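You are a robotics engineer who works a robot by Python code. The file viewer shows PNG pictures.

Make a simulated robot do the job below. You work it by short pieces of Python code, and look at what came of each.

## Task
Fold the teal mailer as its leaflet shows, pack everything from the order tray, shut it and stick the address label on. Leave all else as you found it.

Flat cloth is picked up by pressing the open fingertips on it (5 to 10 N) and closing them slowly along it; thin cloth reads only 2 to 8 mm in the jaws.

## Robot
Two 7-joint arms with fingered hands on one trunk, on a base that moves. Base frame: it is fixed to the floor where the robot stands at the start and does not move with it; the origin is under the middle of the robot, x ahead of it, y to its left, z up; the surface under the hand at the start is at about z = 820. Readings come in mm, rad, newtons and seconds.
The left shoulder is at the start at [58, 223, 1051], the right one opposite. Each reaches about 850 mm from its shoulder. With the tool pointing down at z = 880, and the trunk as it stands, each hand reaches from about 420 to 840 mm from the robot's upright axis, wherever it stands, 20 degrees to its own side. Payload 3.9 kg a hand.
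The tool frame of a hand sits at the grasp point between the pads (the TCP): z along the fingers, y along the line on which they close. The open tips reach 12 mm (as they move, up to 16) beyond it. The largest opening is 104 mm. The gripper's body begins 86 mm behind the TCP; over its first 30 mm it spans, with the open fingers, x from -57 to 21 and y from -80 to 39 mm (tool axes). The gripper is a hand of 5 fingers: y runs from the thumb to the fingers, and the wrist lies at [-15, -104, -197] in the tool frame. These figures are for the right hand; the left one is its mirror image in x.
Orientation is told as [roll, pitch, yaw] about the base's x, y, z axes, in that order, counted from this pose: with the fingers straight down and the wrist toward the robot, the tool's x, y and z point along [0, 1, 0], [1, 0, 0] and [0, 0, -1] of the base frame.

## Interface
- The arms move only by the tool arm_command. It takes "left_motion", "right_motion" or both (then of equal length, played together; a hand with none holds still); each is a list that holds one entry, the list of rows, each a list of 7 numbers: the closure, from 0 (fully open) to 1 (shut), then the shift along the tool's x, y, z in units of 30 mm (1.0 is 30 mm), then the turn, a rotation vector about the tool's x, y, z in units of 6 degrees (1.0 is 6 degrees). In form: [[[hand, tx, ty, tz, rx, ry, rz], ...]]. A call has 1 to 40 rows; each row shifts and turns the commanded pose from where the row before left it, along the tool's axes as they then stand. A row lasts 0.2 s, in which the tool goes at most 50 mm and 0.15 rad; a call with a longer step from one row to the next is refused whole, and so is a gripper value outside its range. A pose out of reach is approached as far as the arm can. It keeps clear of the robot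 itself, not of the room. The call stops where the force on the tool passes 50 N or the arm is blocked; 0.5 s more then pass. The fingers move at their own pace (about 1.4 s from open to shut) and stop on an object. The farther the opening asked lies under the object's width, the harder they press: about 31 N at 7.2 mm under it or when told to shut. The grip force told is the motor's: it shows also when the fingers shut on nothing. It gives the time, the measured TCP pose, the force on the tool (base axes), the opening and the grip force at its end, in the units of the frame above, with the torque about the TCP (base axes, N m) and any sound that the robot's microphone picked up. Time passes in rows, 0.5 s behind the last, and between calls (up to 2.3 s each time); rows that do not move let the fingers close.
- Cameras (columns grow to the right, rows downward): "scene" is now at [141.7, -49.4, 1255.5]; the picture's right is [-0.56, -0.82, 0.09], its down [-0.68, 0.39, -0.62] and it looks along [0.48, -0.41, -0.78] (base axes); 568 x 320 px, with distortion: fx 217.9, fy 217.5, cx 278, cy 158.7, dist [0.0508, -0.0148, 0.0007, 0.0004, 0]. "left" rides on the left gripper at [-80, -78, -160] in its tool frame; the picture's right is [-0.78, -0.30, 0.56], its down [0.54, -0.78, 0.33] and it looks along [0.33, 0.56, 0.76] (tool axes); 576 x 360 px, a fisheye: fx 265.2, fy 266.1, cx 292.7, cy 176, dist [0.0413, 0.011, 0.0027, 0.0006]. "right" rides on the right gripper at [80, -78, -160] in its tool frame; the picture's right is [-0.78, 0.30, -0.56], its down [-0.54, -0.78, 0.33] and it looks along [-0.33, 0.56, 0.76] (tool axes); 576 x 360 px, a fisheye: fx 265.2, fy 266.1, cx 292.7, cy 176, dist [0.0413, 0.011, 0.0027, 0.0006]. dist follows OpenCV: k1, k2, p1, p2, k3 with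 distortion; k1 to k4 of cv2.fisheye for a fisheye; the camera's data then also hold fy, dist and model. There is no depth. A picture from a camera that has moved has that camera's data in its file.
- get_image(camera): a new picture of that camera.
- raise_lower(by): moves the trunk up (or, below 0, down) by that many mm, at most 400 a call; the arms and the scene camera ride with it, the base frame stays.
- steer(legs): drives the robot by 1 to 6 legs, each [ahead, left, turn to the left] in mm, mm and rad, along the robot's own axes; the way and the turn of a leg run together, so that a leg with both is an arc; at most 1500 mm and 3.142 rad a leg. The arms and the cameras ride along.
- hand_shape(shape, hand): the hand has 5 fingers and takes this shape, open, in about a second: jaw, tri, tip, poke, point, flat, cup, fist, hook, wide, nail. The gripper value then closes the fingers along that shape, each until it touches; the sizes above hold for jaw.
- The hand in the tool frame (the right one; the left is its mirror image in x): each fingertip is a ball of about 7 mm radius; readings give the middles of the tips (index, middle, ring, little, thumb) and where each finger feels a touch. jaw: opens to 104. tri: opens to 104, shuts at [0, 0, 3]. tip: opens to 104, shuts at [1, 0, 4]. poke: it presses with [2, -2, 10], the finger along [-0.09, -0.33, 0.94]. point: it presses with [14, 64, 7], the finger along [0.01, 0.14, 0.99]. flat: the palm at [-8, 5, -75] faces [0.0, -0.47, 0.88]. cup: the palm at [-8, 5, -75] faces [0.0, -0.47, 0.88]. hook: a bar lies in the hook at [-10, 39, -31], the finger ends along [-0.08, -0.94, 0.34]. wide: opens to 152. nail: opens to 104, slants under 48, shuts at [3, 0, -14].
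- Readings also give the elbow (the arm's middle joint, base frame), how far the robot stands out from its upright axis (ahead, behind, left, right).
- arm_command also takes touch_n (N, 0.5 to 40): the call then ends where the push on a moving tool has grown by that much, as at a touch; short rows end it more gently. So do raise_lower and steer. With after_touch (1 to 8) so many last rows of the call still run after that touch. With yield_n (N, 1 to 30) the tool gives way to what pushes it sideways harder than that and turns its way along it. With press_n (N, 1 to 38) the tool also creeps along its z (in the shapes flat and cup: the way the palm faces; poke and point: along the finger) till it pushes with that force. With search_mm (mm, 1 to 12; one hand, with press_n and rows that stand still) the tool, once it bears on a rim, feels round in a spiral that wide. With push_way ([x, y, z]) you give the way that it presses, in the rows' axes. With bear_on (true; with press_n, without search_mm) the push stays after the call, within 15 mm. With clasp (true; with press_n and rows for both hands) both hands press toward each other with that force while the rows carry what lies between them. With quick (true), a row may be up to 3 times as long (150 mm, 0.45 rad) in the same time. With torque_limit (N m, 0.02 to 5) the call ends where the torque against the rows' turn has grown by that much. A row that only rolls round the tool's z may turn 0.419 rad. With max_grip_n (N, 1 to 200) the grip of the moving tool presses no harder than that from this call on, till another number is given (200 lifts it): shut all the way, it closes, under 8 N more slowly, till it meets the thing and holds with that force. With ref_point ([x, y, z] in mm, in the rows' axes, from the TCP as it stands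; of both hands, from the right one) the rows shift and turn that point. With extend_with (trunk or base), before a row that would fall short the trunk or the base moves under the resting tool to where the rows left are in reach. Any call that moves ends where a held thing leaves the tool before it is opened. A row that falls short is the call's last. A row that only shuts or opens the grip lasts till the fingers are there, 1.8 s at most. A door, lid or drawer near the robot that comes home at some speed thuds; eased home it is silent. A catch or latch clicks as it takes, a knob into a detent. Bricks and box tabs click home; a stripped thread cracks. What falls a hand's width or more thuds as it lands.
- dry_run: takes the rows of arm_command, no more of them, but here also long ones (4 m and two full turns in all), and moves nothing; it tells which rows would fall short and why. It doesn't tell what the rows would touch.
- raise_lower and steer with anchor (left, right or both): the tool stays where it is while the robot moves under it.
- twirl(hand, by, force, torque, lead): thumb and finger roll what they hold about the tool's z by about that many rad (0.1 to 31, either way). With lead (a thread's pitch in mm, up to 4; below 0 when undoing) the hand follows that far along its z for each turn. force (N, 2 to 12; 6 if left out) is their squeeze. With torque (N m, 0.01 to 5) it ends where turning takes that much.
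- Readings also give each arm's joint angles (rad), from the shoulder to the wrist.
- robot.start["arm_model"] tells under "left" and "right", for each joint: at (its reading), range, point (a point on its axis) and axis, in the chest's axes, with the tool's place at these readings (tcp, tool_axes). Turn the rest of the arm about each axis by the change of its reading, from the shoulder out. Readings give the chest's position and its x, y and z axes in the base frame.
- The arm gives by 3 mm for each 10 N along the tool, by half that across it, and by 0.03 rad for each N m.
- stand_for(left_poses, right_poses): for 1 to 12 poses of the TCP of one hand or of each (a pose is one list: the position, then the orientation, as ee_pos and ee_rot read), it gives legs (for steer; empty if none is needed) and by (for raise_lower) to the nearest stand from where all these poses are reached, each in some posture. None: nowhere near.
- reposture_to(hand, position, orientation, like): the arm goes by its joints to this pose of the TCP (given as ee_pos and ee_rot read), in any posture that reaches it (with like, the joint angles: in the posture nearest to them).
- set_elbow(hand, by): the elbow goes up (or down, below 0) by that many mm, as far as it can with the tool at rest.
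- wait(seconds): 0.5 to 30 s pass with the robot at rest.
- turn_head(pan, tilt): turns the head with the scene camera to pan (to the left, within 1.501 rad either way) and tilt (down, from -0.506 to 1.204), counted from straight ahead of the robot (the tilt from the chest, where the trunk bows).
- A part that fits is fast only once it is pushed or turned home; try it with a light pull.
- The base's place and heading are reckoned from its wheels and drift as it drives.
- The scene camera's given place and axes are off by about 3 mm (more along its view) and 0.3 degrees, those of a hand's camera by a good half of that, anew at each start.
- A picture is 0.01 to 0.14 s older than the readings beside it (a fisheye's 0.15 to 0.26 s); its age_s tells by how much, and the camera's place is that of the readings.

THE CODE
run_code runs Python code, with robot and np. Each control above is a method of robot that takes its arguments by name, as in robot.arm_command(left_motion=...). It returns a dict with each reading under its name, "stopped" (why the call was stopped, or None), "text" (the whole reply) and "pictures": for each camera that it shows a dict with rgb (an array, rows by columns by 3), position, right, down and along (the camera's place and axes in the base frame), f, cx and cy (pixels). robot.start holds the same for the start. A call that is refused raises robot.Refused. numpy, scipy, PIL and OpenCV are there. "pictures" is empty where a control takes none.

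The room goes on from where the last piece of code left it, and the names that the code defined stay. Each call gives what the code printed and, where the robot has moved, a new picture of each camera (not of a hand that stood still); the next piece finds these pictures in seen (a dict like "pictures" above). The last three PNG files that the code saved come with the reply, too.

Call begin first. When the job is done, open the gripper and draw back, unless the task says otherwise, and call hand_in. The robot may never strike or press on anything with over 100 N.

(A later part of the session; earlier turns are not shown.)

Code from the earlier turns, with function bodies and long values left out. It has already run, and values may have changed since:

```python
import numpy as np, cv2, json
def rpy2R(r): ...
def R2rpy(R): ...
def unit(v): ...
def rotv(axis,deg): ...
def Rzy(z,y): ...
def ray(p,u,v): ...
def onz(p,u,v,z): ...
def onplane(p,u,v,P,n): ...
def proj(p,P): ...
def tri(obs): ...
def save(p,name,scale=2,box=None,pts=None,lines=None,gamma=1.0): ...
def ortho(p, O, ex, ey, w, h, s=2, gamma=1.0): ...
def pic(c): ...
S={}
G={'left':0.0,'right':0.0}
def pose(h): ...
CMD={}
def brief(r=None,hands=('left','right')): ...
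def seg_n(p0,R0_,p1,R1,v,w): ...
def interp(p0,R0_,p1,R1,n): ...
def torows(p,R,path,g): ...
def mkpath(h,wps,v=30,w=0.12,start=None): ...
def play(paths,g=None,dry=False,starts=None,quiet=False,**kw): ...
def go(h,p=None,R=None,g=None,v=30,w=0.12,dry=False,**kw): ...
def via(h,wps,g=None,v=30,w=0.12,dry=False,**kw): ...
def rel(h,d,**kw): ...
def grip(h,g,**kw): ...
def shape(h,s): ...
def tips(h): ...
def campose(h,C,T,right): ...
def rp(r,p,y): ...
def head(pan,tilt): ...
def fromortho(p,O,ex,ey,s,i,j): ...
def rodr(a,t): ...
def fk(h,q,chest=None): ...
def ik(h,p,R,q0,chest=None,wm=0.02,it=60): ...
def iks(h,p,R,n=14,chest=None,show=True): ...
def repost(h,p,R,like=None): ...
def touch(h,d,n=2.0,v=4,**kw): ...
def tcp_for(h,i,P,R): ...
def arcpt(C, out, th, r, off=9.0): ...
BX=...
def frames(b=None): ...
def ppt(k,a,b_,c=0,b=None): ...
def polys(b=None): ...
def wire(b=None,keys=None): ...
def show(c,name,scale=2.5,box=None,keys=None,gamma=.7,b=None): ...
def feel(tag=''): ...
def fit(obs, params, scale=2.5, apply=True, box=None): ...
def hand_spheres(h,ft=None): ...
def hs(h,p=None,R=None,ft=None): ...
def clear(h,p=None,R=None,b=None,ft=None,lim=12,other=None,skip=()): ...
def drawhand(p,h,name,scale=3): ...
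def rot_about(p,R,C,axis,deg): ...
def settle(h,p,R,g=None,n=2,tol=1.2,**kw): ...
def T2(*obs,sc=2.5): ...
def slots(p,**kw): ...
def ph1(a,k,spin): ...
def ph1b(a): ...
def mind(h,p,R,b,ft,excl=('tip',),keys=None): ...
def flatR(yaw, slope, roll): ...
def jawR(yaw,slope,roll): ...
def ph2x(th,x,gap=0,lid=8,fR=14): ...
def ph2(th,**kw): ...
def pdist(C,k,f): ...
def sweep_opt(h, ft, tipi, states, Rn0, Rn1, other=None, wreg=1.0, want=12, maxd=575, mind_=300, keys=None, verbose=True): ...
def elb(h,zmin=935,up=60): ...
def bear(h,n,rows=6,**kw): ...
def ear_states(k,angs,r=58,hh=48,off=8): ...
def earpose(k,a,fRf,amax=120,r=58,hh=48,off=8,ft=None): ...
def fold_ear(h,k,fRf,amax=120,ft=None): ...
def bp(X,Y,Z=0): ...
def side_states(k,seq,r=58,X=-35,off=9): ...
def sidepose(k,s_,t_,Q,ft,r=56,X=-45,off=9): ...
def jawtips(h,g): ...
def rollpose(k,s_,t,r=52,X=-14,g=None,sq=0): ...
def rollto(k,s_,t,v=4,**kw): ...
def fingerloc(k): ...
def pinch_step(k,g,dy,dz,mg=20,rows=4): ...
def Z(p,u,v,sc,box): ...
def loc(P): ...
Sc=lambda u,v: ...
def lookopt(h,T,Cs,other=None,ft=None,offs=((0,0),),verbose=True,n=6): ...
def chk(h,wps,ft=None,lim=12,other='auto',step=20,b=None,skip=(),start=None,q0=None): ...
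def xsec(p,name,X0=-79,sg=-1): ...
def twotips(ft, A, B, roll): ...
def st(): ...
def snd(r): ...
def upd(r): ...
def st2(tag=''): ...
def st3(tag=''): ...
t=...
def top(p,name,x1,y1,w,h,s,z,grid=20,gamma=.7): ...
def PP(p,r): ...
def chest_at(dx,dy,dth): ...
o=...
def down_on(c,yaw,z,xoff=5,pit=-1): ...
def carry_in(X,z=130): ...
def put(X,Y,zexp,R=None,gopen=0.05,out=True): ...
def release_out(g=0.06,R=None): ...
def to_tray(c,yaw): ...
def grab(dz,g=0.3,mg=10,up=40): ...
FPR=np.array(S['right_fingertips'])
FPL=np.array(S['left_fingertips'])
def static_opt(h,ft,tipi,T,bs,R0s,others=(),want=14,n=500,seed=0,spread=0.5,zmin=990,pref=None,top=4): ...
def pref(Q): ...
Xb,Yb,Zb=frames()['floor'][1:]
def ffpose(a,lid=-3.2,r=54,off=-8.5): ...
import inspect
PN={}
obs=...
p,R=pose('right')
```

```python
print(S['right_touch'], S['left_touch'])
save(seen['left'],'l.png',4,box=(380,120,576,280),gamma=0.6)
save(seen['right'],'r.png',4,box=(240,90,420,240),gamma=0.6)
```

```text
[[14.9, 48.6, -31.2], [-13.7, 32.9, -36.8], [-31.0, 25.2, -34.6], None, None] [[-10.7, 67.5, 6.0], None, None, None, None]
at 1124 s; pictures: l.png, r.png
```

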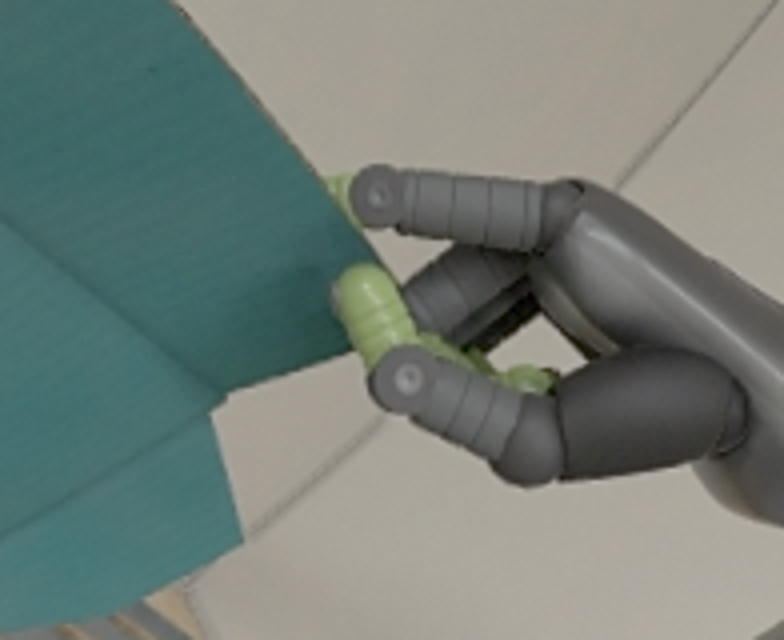

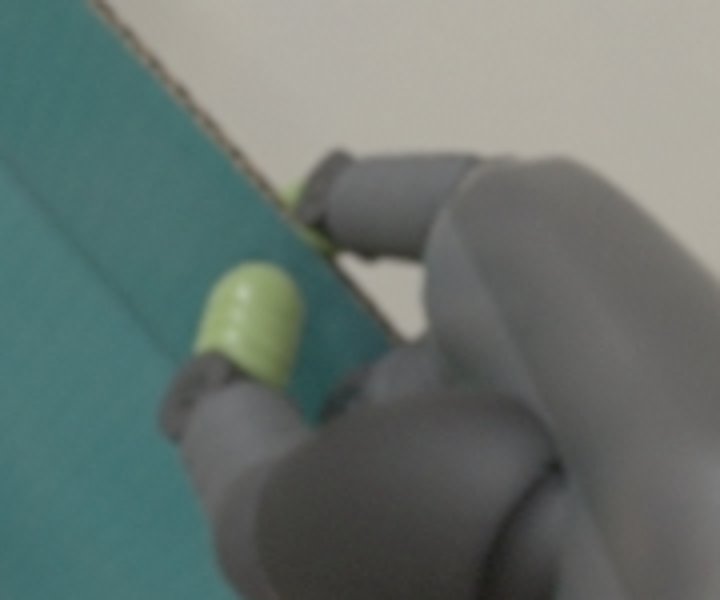

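```python
def axes():
    global Xb,Yb,Zb
    t=np.radians(BX['yaw']); Xb=np.array([np.cos(t),np.sin(t),0]); Yb=np.array([-np.sin(t),np.cos(t),0]); Zb=np.array([0,0,1.])
axes()
p,R=pose('right')
r=go('right',p+8*Xb+8*Zb,R,v=5); feel('a')
r=go('right',p+16*Xb+22*Zb,R,v=5); feel('b')
r=go('right',p+22*Xb+60*Zb,R,v=8); feel('c')
```

```text
| left_touch: [[-11.9, 72.1, 3.7], -, -, -, -]
  | right_touch: [[16.4, 49.6, -31.2], -, [-30.4, 26.2, -35.2], -, -]
  | right joints allow a turn about the tool's z of: [2.443, -3.665]
right [591.6, -119.5, 1082.8] rpy [0.1, -19.4, 8.9] F [2.3, -1.4, -1.6] w 0.3 g 0.0
a L [-3.33, 1.17, 0.66] [0] R [2.59, -1.23, -1.01] [0, 2]
  | right joints allow a turn about the tool's z of: [2.269, -3.491]
right [599.1, -122.4, 1102.7] rpy [0.1, -19.6, 9.6] F [0.2, 0.7, 0.3] w 96.1 g 0.0
b L [0.48, 0.4, 0.21] [] R [0.17, -0.15, 0.46] []
  | right joints allow a turn about the tool's z of: [2.618, -2.793]
right [604.2, -125.4, 1136.2] rpy [0.1, -19.4, 8.5] F [0.7, 0.1, 0.5] w 96.1 g 0.0
c L [0.06, -0.3, 0.16] [] R [0.23, 0.3, 0.09] []
at 1130 s; pictures: scene, right
```

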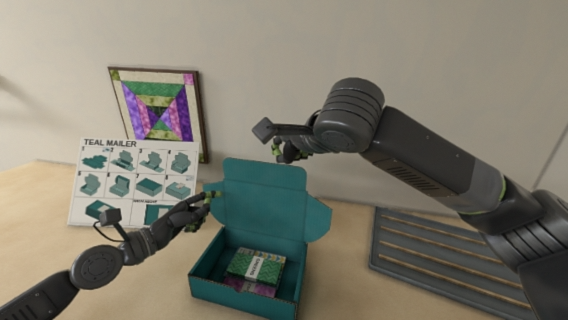

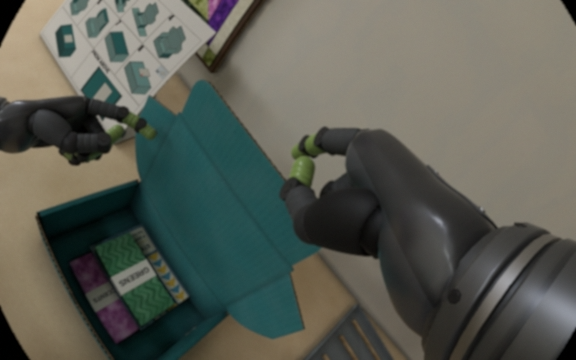

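```python
PN={c:pic(c) for c in ('left','right')}
show(PN['right'],'r.png',2,b=dict(BX,lid=0,fF=0)); show(PN['left'],'l.png',2,b=dict(BX,lid=0,fF=0))
x=hs('right',ft=FPR); print(type(x), [getattr(a,'shape',None) for a in x] if isinstance(x,tuple) else len(x))
p,R=pose('right')
try:
    print(np.c_[(x[0]-p)@R, x[1]].round())
except Exception as e: print(e, x[:5])
print(clear('right',ft=FPR,lim=60))
F=frames(BX); print(type(F), F['lid'])
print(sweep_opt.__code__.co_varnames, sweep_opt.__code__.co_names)
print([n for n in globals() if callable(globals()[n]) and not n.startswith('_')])
```

```text
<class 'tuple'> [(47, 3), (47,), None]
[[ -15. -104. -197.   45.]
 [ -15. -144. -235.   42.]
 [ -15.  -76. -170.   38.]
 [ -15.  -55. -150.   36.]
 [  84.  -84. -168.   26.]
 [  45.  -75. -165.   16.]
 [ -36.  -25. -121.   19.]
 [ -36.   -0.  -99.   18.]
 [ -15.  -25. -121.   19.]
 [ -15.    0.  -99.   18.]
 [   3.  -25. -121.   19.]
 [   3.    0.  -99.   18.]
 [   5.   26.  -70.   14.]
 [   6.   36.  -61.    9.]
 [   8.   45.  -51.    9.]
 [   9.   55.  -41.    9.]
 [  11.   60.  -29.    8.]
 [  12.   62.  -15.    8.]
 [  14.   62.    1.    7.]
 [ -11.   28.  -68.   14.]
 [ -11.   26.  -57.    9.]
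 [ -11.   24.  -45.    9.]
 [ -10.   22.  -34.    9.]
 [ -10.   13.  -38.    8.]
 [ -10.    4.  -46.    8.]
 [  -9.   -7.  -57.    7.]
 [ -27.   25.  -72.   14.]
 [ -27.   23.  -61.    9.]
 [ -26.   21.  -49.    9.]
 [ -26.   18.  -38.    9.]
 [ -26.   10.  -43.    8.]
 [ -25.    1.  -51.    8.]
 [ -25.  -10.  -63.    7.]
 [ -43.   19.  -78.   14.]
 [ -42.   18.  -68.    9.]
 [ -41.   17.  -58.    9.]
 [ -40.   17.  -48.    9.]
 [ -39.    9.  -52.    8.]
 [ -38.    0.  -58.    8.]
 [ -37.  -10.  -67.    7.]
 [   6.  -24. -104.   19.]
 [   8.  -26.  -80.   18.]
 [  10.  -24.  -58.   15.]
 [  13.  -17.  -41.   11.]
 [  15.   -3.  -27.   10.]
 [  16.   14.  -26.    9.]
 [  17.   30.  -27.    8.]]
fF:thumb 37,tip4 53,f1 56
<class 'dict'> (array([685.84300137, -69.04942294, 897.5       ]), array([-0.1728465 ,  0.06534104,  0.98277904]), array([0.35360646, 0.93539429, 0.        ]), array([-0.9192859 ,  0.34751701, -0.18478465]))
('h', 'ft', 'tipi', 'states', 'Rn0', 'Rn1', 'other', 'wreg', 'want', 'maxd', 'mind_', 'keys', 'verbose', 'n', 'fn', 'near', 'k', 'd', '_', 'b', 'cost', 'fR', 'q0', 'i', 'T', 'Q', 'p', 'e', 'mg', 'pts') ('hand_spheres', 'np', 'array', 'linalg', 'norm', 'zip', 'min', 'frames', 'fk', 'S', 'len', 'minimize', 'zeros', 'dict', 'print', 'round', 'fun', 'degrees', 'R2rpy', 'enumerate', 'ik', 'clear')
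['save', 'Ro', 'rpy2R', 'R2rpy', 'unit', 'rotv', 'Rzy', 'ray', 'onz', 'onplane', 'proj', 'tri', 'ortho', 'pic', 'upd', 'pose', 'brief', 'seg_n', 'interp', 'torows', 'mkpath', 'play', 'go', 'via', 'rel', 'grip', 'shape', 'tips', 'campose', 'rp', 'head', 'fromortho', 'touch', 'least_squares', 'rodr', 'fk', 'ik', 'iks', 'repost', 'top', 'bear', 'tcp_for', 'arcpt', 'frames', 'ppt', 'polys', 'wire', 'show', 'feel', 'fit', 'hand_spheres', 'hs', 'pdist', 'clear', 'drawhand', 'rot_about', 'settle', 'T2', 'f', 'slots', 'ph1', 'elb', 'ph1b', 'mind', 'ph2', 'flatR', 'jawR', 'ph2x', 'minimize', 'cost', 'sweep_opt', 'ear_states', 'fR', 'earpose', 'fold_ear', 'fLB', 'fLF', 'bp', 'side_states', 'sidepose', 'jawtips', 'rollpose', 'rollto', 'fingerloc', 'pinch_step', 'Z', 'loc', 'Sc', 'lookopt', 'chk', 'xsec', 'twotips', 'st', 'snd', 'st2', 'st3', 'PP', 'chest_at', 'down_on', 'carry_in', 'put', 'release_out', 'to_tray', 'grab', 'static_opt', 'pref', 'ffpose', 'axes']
at 1130 s; pictures: r.png, l.png
```

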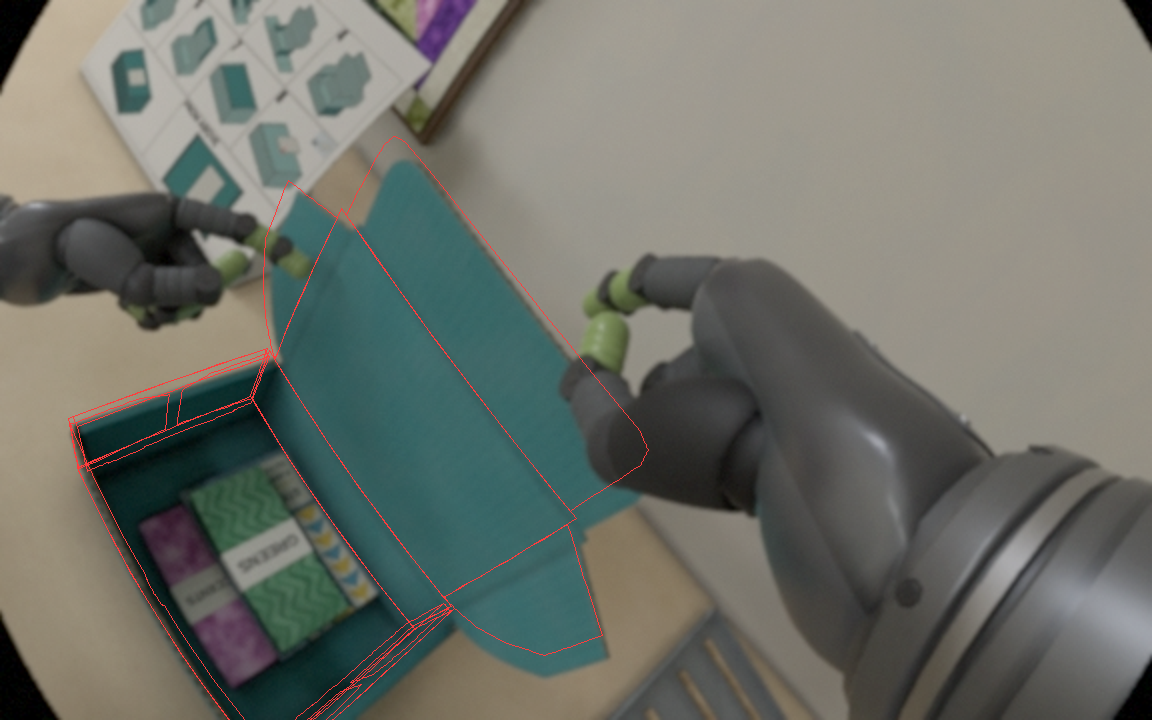

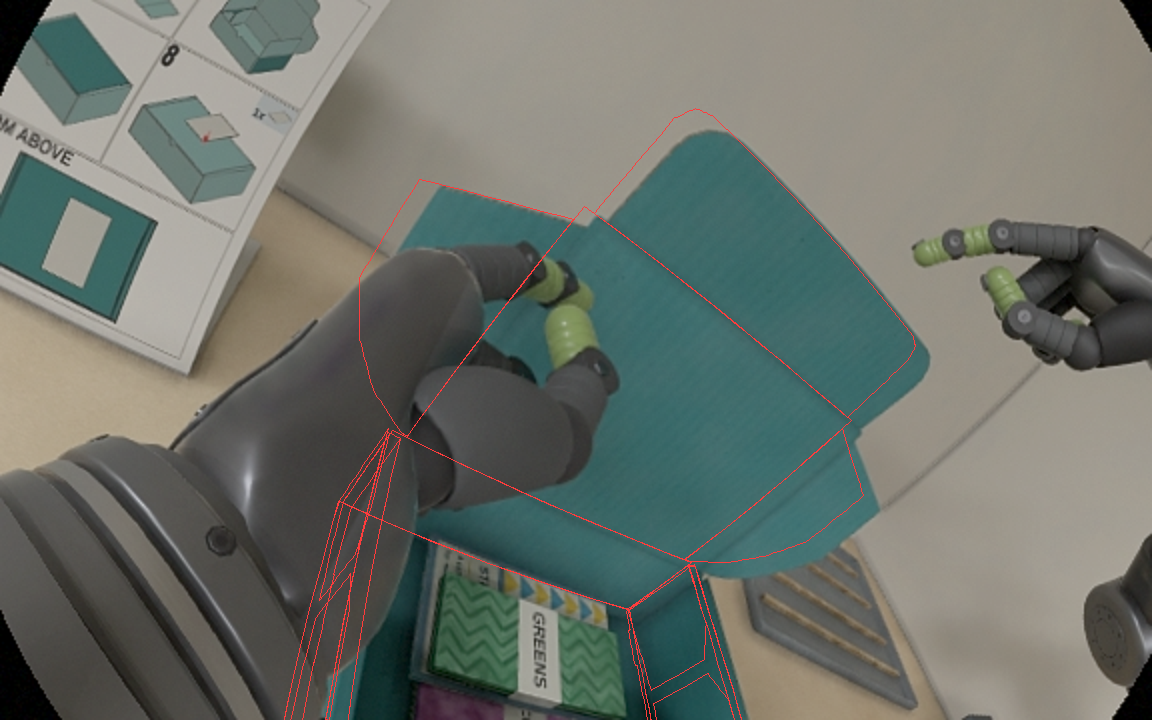

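```python
obs=[(PN['right'],'F',(76,123.5),[(76,426)]),(PN['right'],'lid',(162,114.5),[(351,226)]),(PN['right'],'lid',(162,-114.5),[(587,541)]),(PN['right'],'lid',(0,-114.5),[(454,622)]),(PN['right'],'lid',(0,114.5),[(279,360)]),
(PN['right'],'fR',(66,128),[(608,657)]),(PN['right'],'fR',(66,70),[(546,677)]),(PN['right'],'fL',(66,128),[(298,190)]),
(PN['right'],'fF',((67,-96),(67,96)),[(450,200),(520,287)]),
(PN['left'],'lid',(162,114.5),[(592,218)]),(PN['left'],'lid',(162,-114.5),[(862,440)]),(PN['left'],'lid',(0,-114.5),[(706,575)]),(PN['left'],'fL',(66,128),[(440,187)]),(PN['left'],'fR',(66,128),[(880,511)]),
(PN['left'],'fF',((67,-96),(67,96)),[(780,178),(850,255),(900,318)])]
fit(obs,['x','y','yaw','lid','fF','fL','fR'],scale=2); axes()
show(PN['right'],'r.png',2); show(PN['left'],'l.png',2)
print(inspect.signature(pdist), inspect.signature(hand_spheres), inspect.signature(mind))
print(S['text'][:1500] if 'text' in S else S.keys())
```

```text
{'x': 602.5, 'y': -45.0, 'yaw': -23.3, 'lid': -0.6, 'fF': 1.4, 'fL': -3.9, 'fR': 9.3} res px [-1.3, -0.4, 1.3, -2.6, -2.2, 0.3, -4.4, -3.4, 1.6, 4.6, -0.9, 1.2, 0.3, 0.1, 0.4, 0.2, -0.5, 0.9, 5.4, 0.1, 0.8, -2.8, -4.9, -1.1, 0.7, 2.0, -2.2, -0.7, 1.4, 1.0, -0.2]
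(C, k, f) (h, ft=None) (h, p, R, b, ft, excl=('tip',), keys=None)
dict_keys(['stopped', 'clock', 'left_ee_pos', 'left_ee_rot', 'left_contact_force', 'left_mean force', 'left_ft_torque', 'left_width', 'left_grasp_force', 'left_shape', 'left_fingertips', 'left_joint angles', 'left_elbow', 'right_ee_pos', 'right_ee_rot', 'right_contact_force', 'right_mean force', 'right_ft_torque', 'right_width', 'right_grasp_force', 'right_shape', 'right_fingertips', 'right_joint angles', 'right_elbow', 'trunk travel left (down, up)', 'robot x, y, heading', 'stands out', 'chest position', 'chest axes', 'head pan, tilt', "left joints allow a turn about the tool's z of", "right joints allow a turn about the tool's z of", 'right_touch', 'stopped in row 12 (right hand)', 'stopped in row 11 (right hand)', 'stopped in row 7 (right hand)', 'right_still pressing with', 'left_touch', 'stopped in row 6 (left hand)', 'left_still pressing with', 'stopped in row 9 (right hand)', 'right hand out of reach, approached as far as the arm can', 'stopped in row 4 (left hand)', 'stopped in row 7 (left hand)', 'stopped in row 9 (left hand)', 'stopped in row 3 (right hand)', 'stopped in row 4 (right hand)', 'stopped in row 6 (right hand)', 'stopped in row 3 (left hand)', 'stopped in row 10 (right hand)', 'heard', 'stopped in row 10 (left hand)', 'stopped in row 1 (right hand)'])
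at 1130 s; pictures: r.png, l.png
```

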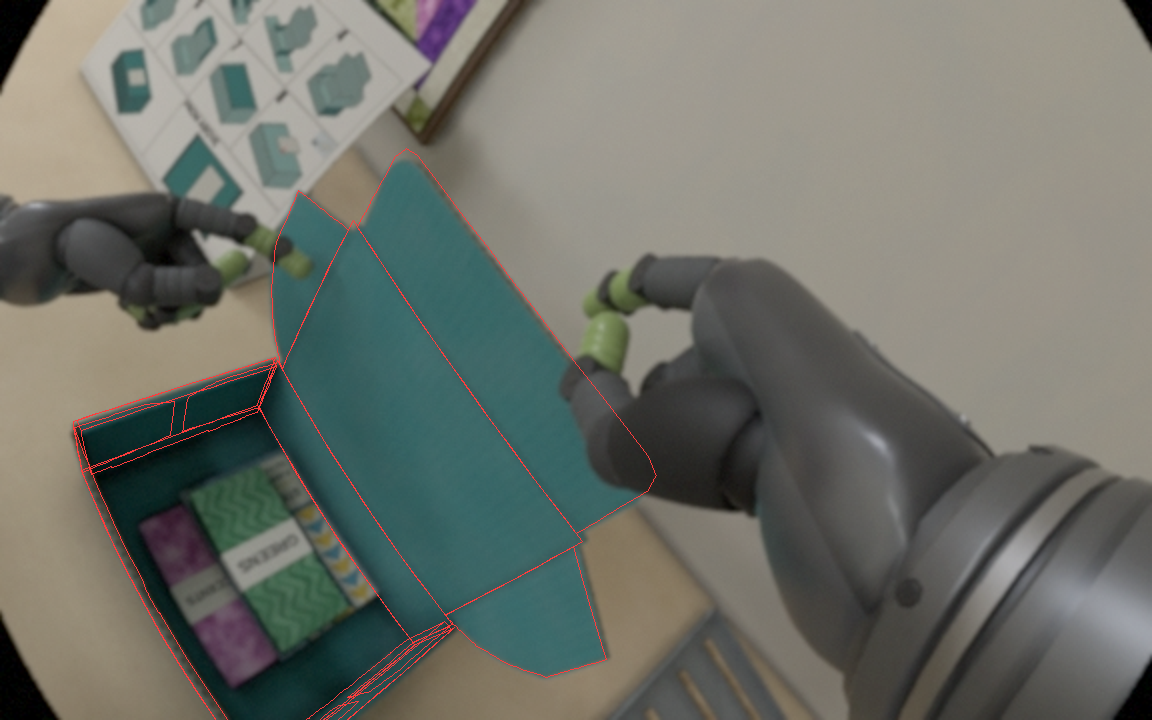

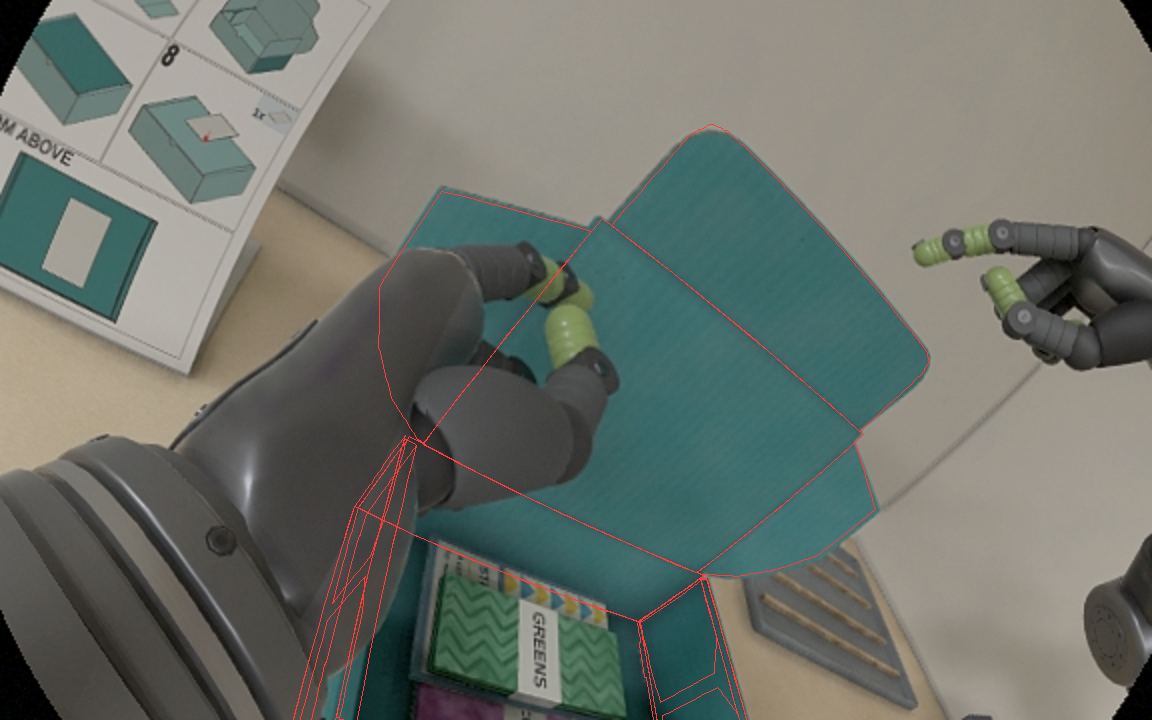

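```python
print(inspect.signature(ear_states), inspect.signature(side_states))
try:
    s_=side_states('SL'); print(s_[0])
except Exception as e: print('e',e)
C,rr,nm=hs('right',ft=FPR); print(nm)
print(pdist(C[:3],'lid',frames(BX)['lid']))
print(S['trunk travel left (down, up)'], S['stands out'], S['robot x, y, heading'], S['chest position'])
am=robot.start['arm_model']
print([ (j['range']) for j in am['right']['joints']] if 'joints' in am['right'] else am['right'].keys())
print(S['right_joint angles'],S['left_joint angles'])
import time; t=time.time(); p,R=pose('right'); o=ik('right',p+10,R,np.array(S['right_joint angles']),it=25); print(time.time()-t,o)
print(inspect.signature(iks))
```

```text
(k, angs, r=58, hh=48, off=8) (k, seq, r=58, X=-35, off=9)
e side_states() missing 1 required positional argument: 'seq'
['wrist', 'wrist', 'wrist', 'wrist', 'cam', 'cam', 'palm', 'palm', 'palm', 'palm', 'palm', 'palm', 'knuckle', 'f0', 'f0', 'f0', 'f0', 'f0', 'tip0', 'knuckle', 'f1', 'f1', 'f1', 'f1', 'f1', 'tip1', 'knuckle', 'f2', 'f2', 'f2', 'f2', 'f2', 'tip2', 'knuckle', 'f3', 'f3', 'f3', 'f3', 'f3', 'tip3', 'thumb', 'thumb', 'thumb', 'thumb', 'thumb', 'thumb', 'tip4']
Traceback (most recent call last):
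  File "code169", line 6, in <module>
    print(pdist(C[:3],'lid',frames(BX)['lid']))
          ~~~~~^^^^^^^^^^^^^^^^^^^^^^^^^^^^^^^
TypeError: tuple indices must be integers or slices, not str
at 1130 s; pictures: none, as the robot has not moved
```

```python
print(pdist(C[:3],'lid',frames(BX)))
print(S['trunk travel left (down, up)'], S['stands out'], S['robot x, y, heading'], S['chest position'])
am=robot.start['arm_model']
print(am['right'])
print(S['right_joint angles'],S['left_joint angles'])
import time; t=time.time(); p,R=pose('right'); o=ik('right',p+10,R,np.array(S['right_joint angles']),it=25); print(time.time()-t,o)
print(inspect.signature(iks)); print(side_states('SL',[10])[0])
```

```text
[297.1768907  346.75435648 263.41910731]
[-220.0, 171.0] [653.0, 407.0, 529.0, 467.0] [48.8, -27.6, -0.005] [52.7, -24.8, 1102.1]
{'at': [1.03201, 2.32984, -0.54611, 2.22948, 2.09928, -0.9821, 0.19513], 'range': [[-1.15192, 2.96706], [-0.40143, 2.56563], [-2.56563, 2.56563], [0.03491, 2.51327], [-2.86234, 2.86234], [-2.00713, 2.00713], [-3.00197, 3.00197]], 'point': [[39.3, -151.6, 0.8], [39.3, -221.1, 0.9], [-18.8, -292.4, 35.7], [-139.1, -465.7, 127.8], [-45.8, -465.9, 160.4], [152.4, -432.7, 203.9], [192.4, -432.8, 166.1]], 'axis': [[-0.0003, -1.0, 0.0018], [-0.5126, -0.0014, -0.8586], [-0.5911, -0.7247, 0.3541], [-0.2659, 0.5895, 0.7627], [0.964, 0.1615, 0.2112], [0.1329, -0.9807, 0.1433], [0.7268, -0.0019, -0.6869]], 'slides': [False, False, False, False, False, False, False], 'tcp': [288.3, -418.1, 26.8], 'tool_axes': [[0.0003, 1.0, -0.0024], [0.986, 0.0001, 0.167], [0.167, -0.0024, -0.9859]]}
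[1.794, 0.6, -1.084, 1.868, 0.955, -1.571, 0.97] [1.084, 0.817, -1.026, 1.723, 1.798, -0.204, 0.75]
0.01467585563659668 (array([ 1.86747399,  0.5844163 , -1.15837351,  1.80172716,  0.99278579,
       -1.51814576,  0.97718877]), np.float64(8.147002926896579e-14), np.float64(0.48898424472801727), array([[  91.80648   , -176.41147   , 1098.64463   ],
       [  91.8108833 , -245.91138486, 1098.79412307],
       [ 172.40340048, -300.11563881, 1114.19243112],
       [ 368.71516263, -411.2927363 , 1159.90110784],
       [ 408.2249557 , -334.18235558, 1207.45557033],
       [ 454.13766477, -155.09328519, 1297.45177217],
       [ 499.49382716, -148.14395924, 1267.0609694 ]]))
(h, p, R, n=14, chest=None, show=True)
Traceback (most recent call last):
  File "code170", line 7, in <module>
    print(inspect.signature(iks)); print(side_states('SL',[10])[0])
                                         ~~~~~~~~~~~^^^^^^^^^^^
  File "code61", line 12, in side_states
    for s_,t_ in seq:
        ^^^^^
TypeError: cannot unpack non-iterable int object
at 1130 s; pictures: none, as the robot has not moved
```

```python
from scipy.spatial.transform import Rotation as Rot, Slerp
from scipy.optimize import minimize
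KEYS=['lid','fF','fL','fR','B','SL','SR','F']
def local_spheres(h,ft):
    C,r,n=hs(h,np.zeros(3),np.eye(3),ft); return C,r,n
def shoulder(h): return fk(h,np.array(S[h+'_joint angles']))[2][1] if False else ik(h,*pose(h),np.array(S[h+'_joint angles']),it=2)[3][1]
def oriat(Rk,t):
    if len(Rk)==1: return Rk[0]
    u=t*(len(Rk)-1); i=min(int(u),len(Rk)-2); f=u-i
    return Rot.from_rotvec(f*Rot.from_matrix(Rk[i+1]@Rk[i].T).as_rotvec()).as_matrix()@Rk[i]
def opt_sweep(h,ft,states,Rk0,ck,others=(),want=14,wo=25,tipi=0,wreg=20,bend=70,sh=None,maxd=575,wrot=20,extra=None,verbose=True):
    C0,rr,nm=local_spheres(h,ft); nm=np.array(nm); tp=np.array(ft[tipi],float)
    dt=np.linalg.norm(C0-tp,axis=1); own=(nm=='f%d'%tipi)|(nm=='tip%d'%tipi)
    wc=np.where(own,np.clip((dt-8)*0.25,-5,want),want); wn=np.where(own,np.minimum(want,8),want)
    FR=[frames(b) for b,T in states]; sh=shoulder(h) if sh is None else sh; K=len(Rk0); n=len(states)
    def Rs(x): return [Rot.from_rotvec(x[3*i:3*i+3]).as_matrix()@Rk0[i] for i in range(K)]
    def cost(x):
        Rk=Rs(x); c=wreg*np.sum(x**2)
        for i in range(K-1): c+=wrot*np.sum(Rot.from_matrix(Rk[i+1]@Rk[i].T).as_rotvec()**2)
        for i,(b,T) in enumerate(states):
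            R=oriat(Rk,i/max(n-1,1)); C=(C0-tp)@R.T+T
            for k in KEYS:
                d=pdist(C,k,FR[i])-rr-1.25
                c+=np.sum(np.maximum(0,(wc if k==ck else wn)-d)**2)
            c+=np.sum(np.maximum(0,25-(C[:,2]-rr-820.5))**2)
            for (Co,ro) in others:
                D=np.linalg.norm(C[:,None]-Co[None],axis=2)-rr[:,None]-ro[None]; c+=np.sum(np.maximum(0,wo-D.min(1))**2)
            w=C[0]-sh; d=np.linalg.norm(w); c+=0.1*max(0,d-maxd)**2+0.1*max(0,330-d)**2
            an=np.degrees(np.arccos(np.clip(w@R@np.array([0,.66,.75])/d,-1,1))); c+=0.3*max(0,an-bend)**2
            if extra: c+=extra(i,R,C)
        return c
    o=minimize(cost,np.zeros(3*K),method='Powell',options=dict(maxfev=700,xtol=2e-2,ftol=1e-2))
    Rk=Rs(o.x)
    if verbose: print('cost %.0f'%o.fun,[np.degrees(R2rpy(R)).round().tolist() for R in Rk])
    return Rk,o.fun
def sweep_path(ft,states,Rk,tipi=0):
    n=len(states); out=[]
    for i,(b,T) in enumerate(states):
        R=oriat(Rk,i/max(n-1,1)); out.append((T-R@np.array(ft[tipi]),R))
    return out
def sweep_chk(h,ft,states,Rk,other=None,q0=None,lim=12):
    q=np.array(S[h+'_joint angles'] if q0 is None else q0)
    for (b,T),(p,R) in zip(states,sweep_path(ft,states,Rk)):
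        q,e,mg,pts=ik(h,p,R,q,it=80)
        print(p.round(),'ik %.0f mg %.2f'%(e,mg),'elb',pts[3].round(),q.round(1),clear(h,p,R,b,ft,lim,other))
yb=BX['yaw']
bsF=[dict(BX,fF=a,lid=0) for a in (0,20,40,60,80,100,115)]
Ts=ppt('lid',112,-86,8.3,dict(BX,lid=0))
RkS,_=opt_sweep('left',FPL,[(b,Ts) for b in bsF[::3]],[rp(-30,-75,yb-15)],'lid',want=16)
sweep_chk('left',FPL,[(bsF[-1],Ts)],RkS)
pS=Ts-RkS[0]@FPL[0]; oth=hs('left',pS,RkS[0],FPL)
stF=[(b,ppt('fF',48,-90,-8.3,b)) for b in bsF]
RkF,_=opt_sweep('right',FPR,stF,[rp(0,-45,yb+90),rp(0,-35,yb+60)],'fF',others=[oth[:2]],want=16)
sweep_chk('right',FPR,stF,RkF,oth,lim=18)
```

```text
cost 2 [[-13.0, -64.0, -41.0]]
[ 627. -127.  947.] ik 0 mg 0.68 elb [305. 277. 860.] [ 0.8  0.3 -0.9  1.6  0.7 -0.1  0.1] lid:tip0 0,f0 11 | fF:f0 10
cost 48 [[26.0, -37.0, 33.0], [11.0, -22.0, 37.0]]
[ 618. -200. 1066.] ik 0 mg 0.82 elb [ 271. -506. 1009.] [ 1.1  1.  -0.7  1.7  1.9 -0.8 -0.2] fF:tip0 0,f0 2,tip4 13
[ 602. -195. 1068.] ik 0 mg 0.75 elb [ 270. -506. 1007.] [ 1.1  1.  -0.6  1.8  1.8 -0.9 -0. ] fF:tip0 0,f0 5,tip4 12
[ 586. -191. 1065.] ik 0 mg 0.67 elb [ 266. -509. 1008.] [ 1.1  1.  -0.6  1.8  1.7 -0.9  0. ] fF:tip0 0,f0 9,tip4 13
[ 574. -187. 1057.] ik 0 mg 0.62 elb [ 263. -512. 1011.] [ 1.1  1.  -0.6  1.9  1.6 -0.9  0.1] fF:tip0 0,f0 11,tip4 15
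[ 565. -185. 1045.] ik 0 mg 0.57 elb [ 260. -515. 1015.] [ 1.1  1.  -0.6  1.9  1.6 -1.   0.2] fF:tip0 0,f0 13,tip4 18
[ 562. -185. 1031.] ik 0 mg 0.55 elb [ 260. -516. 1019.] [ 1.1  1.  -0.7  2.   1.5 -1.   0.2] fF:tip0 0,f0 12 | other:tip0-f0 34
[ 563. -187. 1022.] ik 0 mg 0.55 elb [ 263. -516. 1025.] [ 1.2  1.  -0.7  2.   1.5 -1.   0.2] fF:tip0 0,f0 11 | other:tip0-f0 24
at 1130 s; pictures: none, as the robot has not moved
```

```python
paF=sweep_path(FPR,stF,RkF)
p0,R0=paF[0]
wR=[(p0+18*Xb+60*Zb,R0)]
chk('right',wR,FPR,lim=15)
pl,Rl=pose('left'); RS=RkS[0]
wL=[(pl-70*Xb+5*Zb,Rl),(pS-75*Xb+45*Zb+40*Yb,RS),(pS-14*Xb,RS)]
chk('left',wL,FPL,lim=15,other=hs('right',*wR[0],FPR))
```

```text
n 5 ik worst 0.0 margin 0.79 elbow zmin 1031 end elbow [ 297. -495. 1039.]
n 21 ik worst 0.0 margin 0.26 elbow zmin 883 end elbow [316. 307. 883.]
at 1130 s; pictures: none, as the robot has not moved
```

```python
via('right',wR,v=20)
via('left',wL,v=20)
print(S['left_elbow'],S['right_elbow']); feel('x')
show(seen['left'] if False else 'left','l.png',2); show('right','r.png',2)
```

```text
| right joints allow a turn about the tool's z of: [2.094, -2.443]
right [564.5, -199.7, 1162.2] rpy [6.9, -8.3, -9.6] F [0.1, 0.3, -0.3] w 96.1 g 0.1
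STOPPED: stopped in row 14 (left hand): the arm was blocked (forearm on something outside); the commanded pose is now the measured one
  | left joints allow a turn about the tool's z of: [2.269, -4.014]
  | the left forearm leant on something, up to 54 N
  | hardest press of base, trunk or arm so far: 50 N
  | stops so far: 1
  | stopped in row 14 (left hand): the arm was blocked (forearm on something outside); the commanded pose is now the measured one
left [567.0, 39.3, 986.7] rpy [-96.0, -62.5, 10.5] F [-0.3, -0.8, -0.2] w 95.9 g 0.0
[221.5, 249.0, 806.6] [340.1, -449.1, 1170.6]
x L [0.09, -0.06, 0.07] [] R [-0.12, -0.26, -0.22] []
at 1136 s; hardest press of base, trunk or arm so far: 50 N; pictures: scene, right, left, l.png, r.png
```

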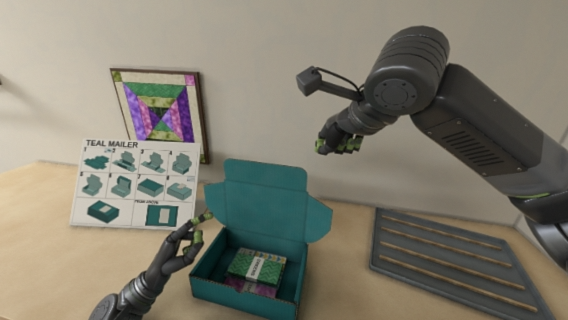

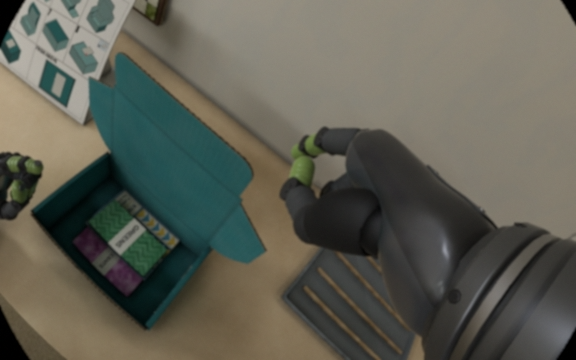

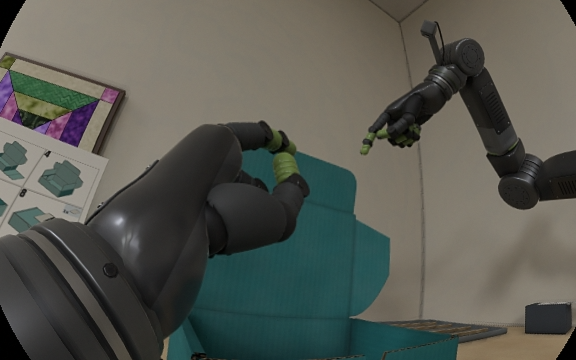

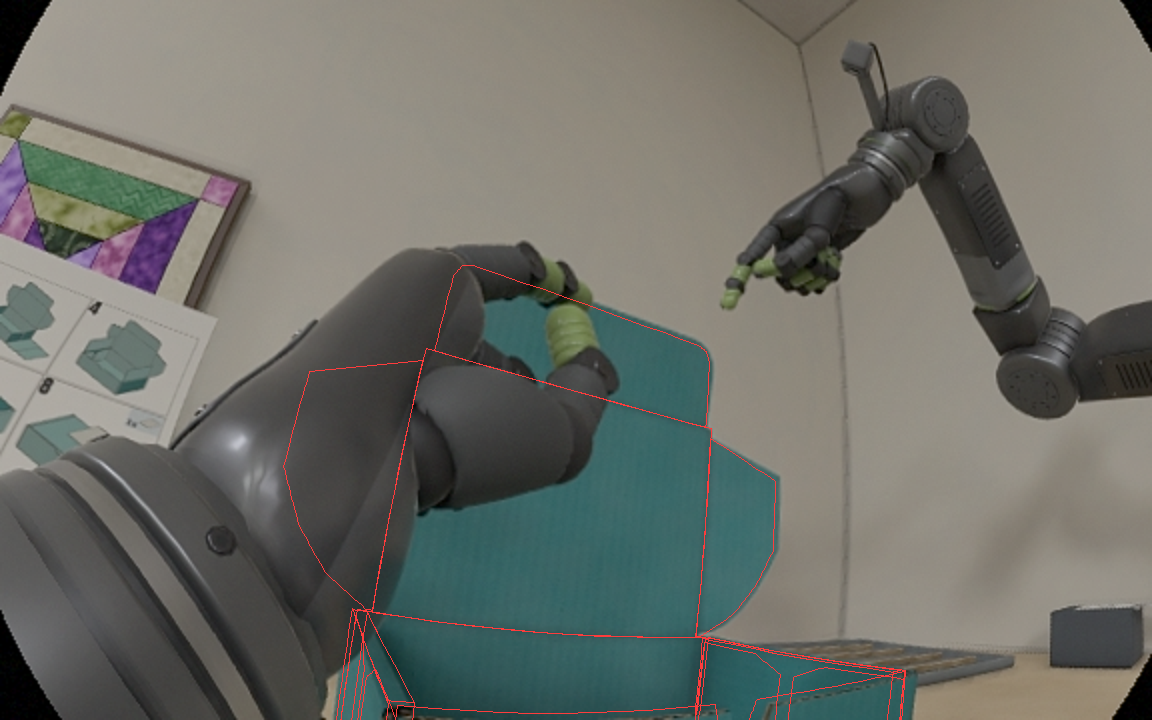

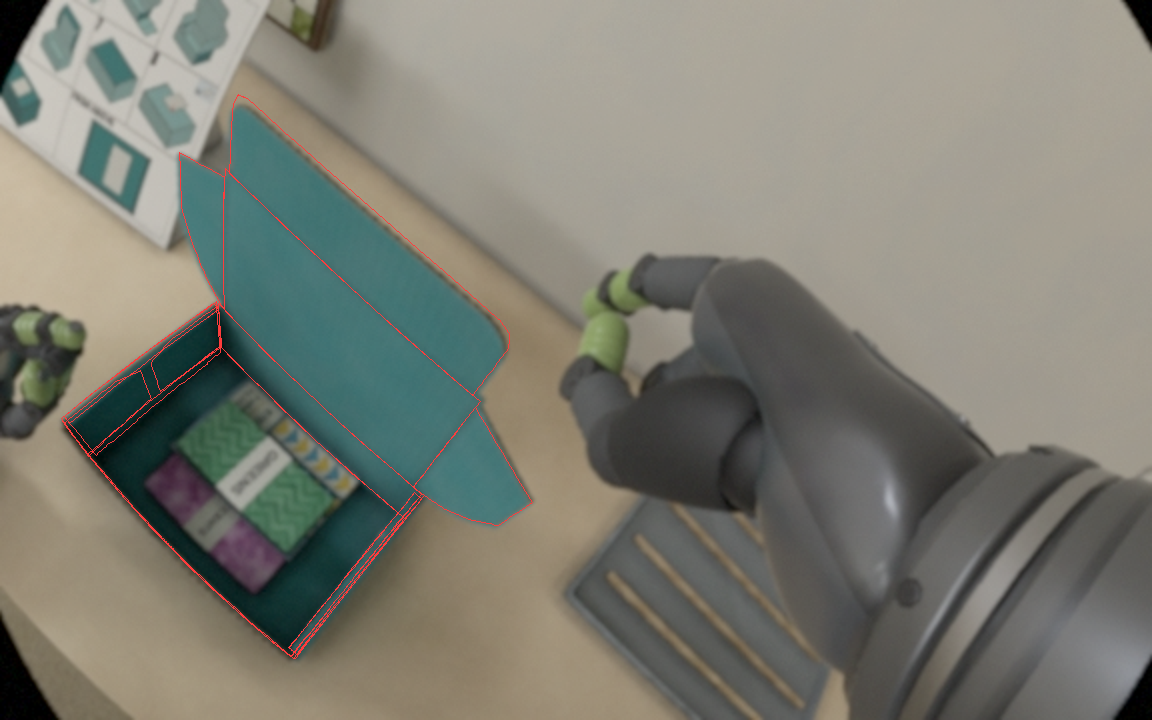

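```python
import types, builtins
used={}
for n,f in list(globals().items()):
    if isinstance(f,types.FunctionType):
        def names(c):
            s=set(c.co_names)
            for k in c.co_consts:
                if isinstance(k,types.CodeType): s|=names(k)
            return s
        for g_ in names(f.__code__):
            if g_ in globals() and not callable(globals()[g_]) and not isinstance(globals()[g_],types.ModuleType): used.setdefault(g_,[]).append(n)
for k,v in used.items(): print(k,v[:8], str(globals()[k])[:70].replace('\n',' '))
```

```text
R0 ['rpy2R', 'R2rpy'] [[-0.71094165  0.66827761  0.21901374]  [ 0.61335235  0.43686936  0.65
T ['R2rpy', 'Rzy', 'seg_n', 'interp', 'torows', 'tips', 'campose', 'fk'] [ 644.66192257  -92.220852   1055.15077928]
robot ['pic', 'play', 'shape', 'head', 'repost', 'bear', 'feel', 'f'] <__main__.Robot object at 0x7f3afe7b8980>
SOUNDS ['upd'] [(813.0, 'heard: click, click'), (866.5, 'heard: click, click'), (871.
S ['pose', 'brief', 'tips', 'fk', 'iks', 'repost', 'tcp_for', 'feel'] {'stopped': None, 'clock': 1135.9, 'left_ee_pos': [567.2, 39.3, 986.8]
G ['play', 'shape', 'bear', 'rollto'] {'left': 0.0, 'right': 0.0}
CMD ['play'] {'left': (array([ 614.01588361, -121.38444342,  947.08912815]), array(
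CAM ['campose'] {'left': (array([ -80.,  -78., -160.]), array([[-0.78,  0.54,  0.33], 
AM ['fk', 'ik', 'iks'] {'left': {'at': array([ 2.05163,  0.16354, -1.10881,  1.52193,  1.1988
r_ ['ik'] 54
BX ['frames', 'fit', 'ph2x', 'ear_states', 'earpose', 'fold_ear', 'side_states', 'rollpose'] {'x': 602.4586554943645, 'y': -45.02918422495997, 'yaw': -23.253377278
POLY ['polys', 'pdist', 'clear', 'mind', 'sweep_opt', 'lookopt', 'static_opt'] {'floor': [(-82.5, -126), (82.5, -126), (82.5, 126), (-82.5, 126)], 'F
x ['fit', 'minimize', 'sweep_opt', 'fR', 'fLB', 'fLF', 'opt_sweep'] (array([[ 444.61078369, -164.95471743, 1287.32577735],        [ 394.80
_PE ['pdist'] {'floor': (array([[ -82.5, -126. ],        [  82.5, -126. ],        [ 
roll ['pdist'] 15
SL_ ['slots'] {'RF': [(-26, -120.5), (-61, -120.5)], 'RB': [(61, -120.5), (26, -120.
R ['ph1'] [[-1.50756446e-01  9.32027197e-01  3.29541799e-01]  [ 9.88570486e-01  
Cb ['ph1'] [637.34866313 -49.50523467 820.5       ]
Tt ['ph1'] [ 519.08194098 -167.68031055  908.5       ]
fr ['ph1'] [  1.1 -30.9 -14.4]
axb ['ph1'] [-0.06054261  0.99816561  0.        ]
TH ['ph2'] [48, 70, 90, 110, 127]
XX ['ph2'] [[ 31.   7. 102.  17.  -3.]  [ 29.   4. 108.  17.  -8.]  [ 30.   0. 11
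Rh ['flatR'] [[ 1.          0.          0.        ]  [ 0.          0.75071352 -0.66
FJ ['ph2x', 'cost'] [[  6.1  56.3   4. ]  [-10.1  58.3   3.6]  [-27.8  59.5  -0.1]  [-43. 
th ['cost'] 10
nom ['cost'] (35, 0, 115, 28, -15)
sh ['cost'] [  95.57531321 -247.00884799 1094.4853722 ]
FP ['earpose'] [[ 13.8  63.3  -1.7]  [ -8.8  -7.1 -54.7]  [-24.8 -10.2 -58.4]  [-38.4
ps ['Sc'] {'position': array([ 191.8,  -38.9, 1348.5]), 'right': array([-0.1506,
cp ['chest_at'] [ 93.  -25.  998.6]
cR ['chest_at'] [[ 9.675e-01  3.000e-04  2.530e-01]  [-2.000e-04  1.000e+00 -2.000e-04
b0 ['chest_at'] [ 4.88e+01 -2.76e+01 -5.00e-03]
Rb ['carry_in', 'put', 'release_out'] [[-0.98435516  0.17619571  0.        ]  [ 0.17619571  0.98435516  0.  
Ts ['pref'] [ 636.67860752 -153.33723971 1009.5       ]
FPL ['pref'] [[-14.5  66.9  -1.9]  [ 10.5  -7.2 -55.2]  [ 24.8 -10.  -58. ]  [ 36.7
FPR ['ffpose'] [[ 13.8  62.2   0.8]  [ -9.3  -7.  -57. ]  [-25.1  -9.7 -62.5]  [-37. 
Rr ['ffpose'] [[-0.17364818  0.92541658  0.33682409]  [ 0.98480775  0.16317591  0.05
Xb ['axes'] [ 0.91876794 -0.39479801  0.        ]
Yb ['axes'] [0.39479801 0.91876794 0.        ]
Zb ['axes'] [0. 0. 1.]
KEYS ['opt_sweep'] ['lid', 'fF', 'fL', 'fR', 'B', 'SL', 'SR', 'F']
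at 1136 s; hardest press of base, trunk or arm so far: 50 N; pictures: none, as the robot has not moved
```

```python
R0=np.array([[0.,1,0],[1,0,0],[0,0,-1]])
_REF=R0.copy()
_play=play
def play(*a,**k):
    assert np.allclose(R0,_REF),'R0 overwritten'
    return _play(*a,**k)
for h in ('left','right'):
    p_,R_=pose(h); o_=fk(h,np.array(S[h+'_joint angles']))
    print(h,p_,np.abs(o_[0]-p_).max().round(1),np.abs(o_[1]-R_).max().round(3)); print(np.round(o_[2]))
pts_=fk('left',np.array(S['left_joint angles']))[2]
for t_ in np.linspace(0,1,6):
    q_=pts_[3]*(1-t_)+pts_[5]*t_; print(q_.round(), 'past edge %.0f above top %.0f'%((q_[0]-395-0.39*q_[1])*0.93,q_[2]-820.5))
print(G, CMD['left'][0]); feel('now'); print(S['left_joint angles'])
```

```text
left [567.2  39.3 986.8] 1.6 0.002
[[  90.  130. 1100.]
 [  90.  200. 1100.]
 [ 124.  215. 1009.]
 [ 221.  250.  804.]
 [ 319.  246.  815.]
 [ 514.  229.  878.]
 [ 533.  188.  910.]]
right [ 565.9 -197.7 1161.6] 2.9 0.0
[[  91. -177. 1101.]
 [  91. -246. 1101.]
 [ 164. -311. 1118.]
 [ 342. -447. 1170.]
 [ 381. -378. 1229.]
 [ 428. -212. 1341.]
 [ 468. -214. 1303.]]
[221. 250. 804.] past edge -252 above top -17
[280. 246. 819.] past edge -196 above top -2
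[339. 242. 834.] past edge -140 above top 13
[397. 238. 848.] past edge -84 above top 28
[456. 233. 863.] past edge -28 above top 43
[514. 229. 878.] past edge 28 above top 57
{'left': 0.0, 'right': 0.0} [ 614.01588361 -121.38444342  947.08912815]
now L [-0.56, 0.03, 0.35] [] R [-0.32, 0.0, 0.21] []
[0.464, 0.161, -0.091, 1.541, 2.295, -0.97, -0.998]
at 1136 s; hardest press of base, trunk or arm so far: 50 N; pictures: scene
```

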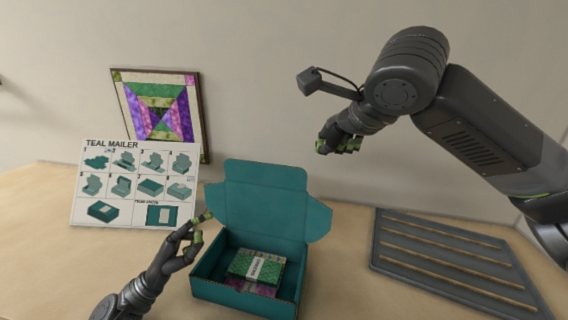

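```python
CMD['left']=pose('left'); CMD['right']=pose('right')
pl,Rl=pose('left')
r=go('left',pl+np.array([0,0,30.]),Rl,v=10)
print(S['left_elbow'])
if not r['stopped'] and abs(pose('left')[0][2]-pl[2]-30)<6:
    r=go('left',pl+np.array([-10,0,110.]),Rl,v=20); print(S['left_elbow'])
```

```text
| left joints allow a turn about the tool's z of: [2.269, -4.014]
  | hardest press of base, trunk or arm so far: 50 N
  | stops so far: 1
left [567.3, 39.8, 1016.3] rpy [-95.9, -62.5, 10.5] F [-0.4, 1.2, -0.5] w 95.9 g 0.1
[226.8, 255.8, 808.6]
  | left joints allow a turn about the tool's z of: [2.618, -3.84]
  | hardest press of base, trunk or arm so far: 50 N
  | stops so far: 1
left [556.2, 39.6, 1095.7] rpy [-96.0, -62.5, 10.5] F [0.1, -0.6, -0.7] w 95.9 g 0.1
[251.2, 282.1, 825.0]
at 1139 s; hardest press of base, trunk or arm so far: 50 N; pictures: scene, left
```

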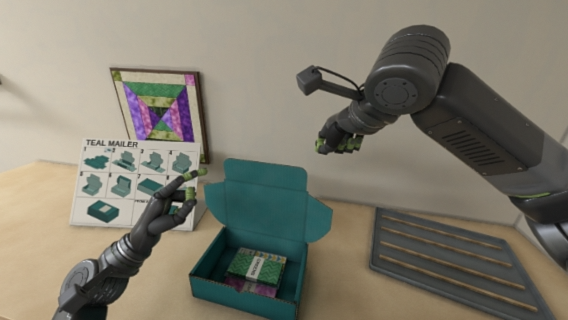

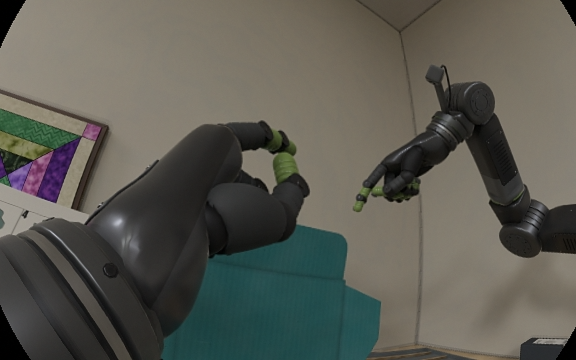

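```python
def armtab(pts):
    m=1e9
    for a_,b_ in ((pts[1],pts[3]),(pts[3],pts[4]),(pts[4],pts[5]),(pts[5],pts[6])):
        for t_ in np.linspace(0,1,6):
            q_=a_*(1-t_)+b_*t_; u=(q_[0]-395-0.39*q_[1])*0.93; w_=q_[2]-820.5
            d_=w_ if u>=0 else (np.hypot(u,w_) if w_>0 else -u)
            m=min(m,d_-50)
    return m
def chk2(h,wps,ft=None,**k):
    chk(h,wps,ft,**k)
    q_=np.array(S[h+'_joint angles']); m=1e9
    for p_,R_ in mkpath(h,wps,v=20,w=0.15,start=k.get('start')):
        q_,e_,mg_,pts_=ik(h,p_,R_,q_,it=25); m=min(m,armtab(pts_))
    print('   arm-table clearance min %.0f'%m)
print(np.degrees(R2rpy(RS)).round(), np.degrees(R2rpy(wR[0][1])).round())
chk2('right',wR,FPR,lim=15)
wL1=[(pS-90*Xb+110*Zb+70*Yb,RS)]
chk2('left',wL1,FPL,lim=20,other=hs('right',*wR[0],FPR))
chk2('left',wL1+[(pS-75*Xb+35*Zb+30*Yb,RS),(pS-14*Xb,RS)],FPL,lim=15,other=hs('right',*wR[0],FPR))
```

```text
[-13. -64. -41.] [ 26. -37.  33.]
n 7 ik worst 0.0 margin 0.43 elbow zmin 1054 end elbow [ 291. -502. 1054.]
   arm-table clearance min 184
n 6 ik worst 0.0 margin 0.47 elbow zmin 828 end elbow [274. 318. 855.]
   arm-table clearance min 82
n 15 ik worst 0.0 margin 0.47 elbow zmin 828 end elbow [288. 274. 849.]
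   arm-table clearance min 33
at 1139 s; hardest press of base, trunk or arm so far: 50 N; pictures: none, as the robot has not moved
```

```python
r=via('right',wR,v=20)
assert np.linalg.norm(pose('right')[0]-wR[0][0])<5
r=via('left',wL1,v=20)
assert np.linalg.norm(pose('left')[0]-wL1[0][0])<5
upd(robot.set_elbow(hand='left',by=110)); print(S['left_elbow'],S['right_elbow'])
chk2('left',[(pS-75*Xb+35*Zb+30*Yb,RS),(pS-14*Xb,RS)],FPL,lim=15)
```

```text
| right joints allow a turn about the tool's z of: [3.142, -1.571]
  | hardest press of base, trunk or arm so far: 50 N
  | stops so far: 1
right [633.5, -207.0, 1126.4] rpy [25.7, -37.0, 33.0] F [1.0, 0.0, 0.2] w 96.1 g 0.0
  | left joints allow a turn about the tool's z of: [0.175, -0.873]
  | hardest press of base, trunk or arm so far: 50 N
  | stops so far: 1
left [572.9, -26.5, 1056.2] rpy [-12.9, -64.4, -40.2] F [-0.4, 0.6, -0.2] w 95.9 g 0.1
[300.6, 414.9, 971.5] [299.5, -496.1, 1039.8]
n 9 ik worst 0.0 margin 0.48 elbow zmin 876 end elbow [309. 300. 876.]
   arm-table clearance min 42
at 1145 s; hardest press of base, trunk or arm so far: 50 N; pictures: scene, right, left
```

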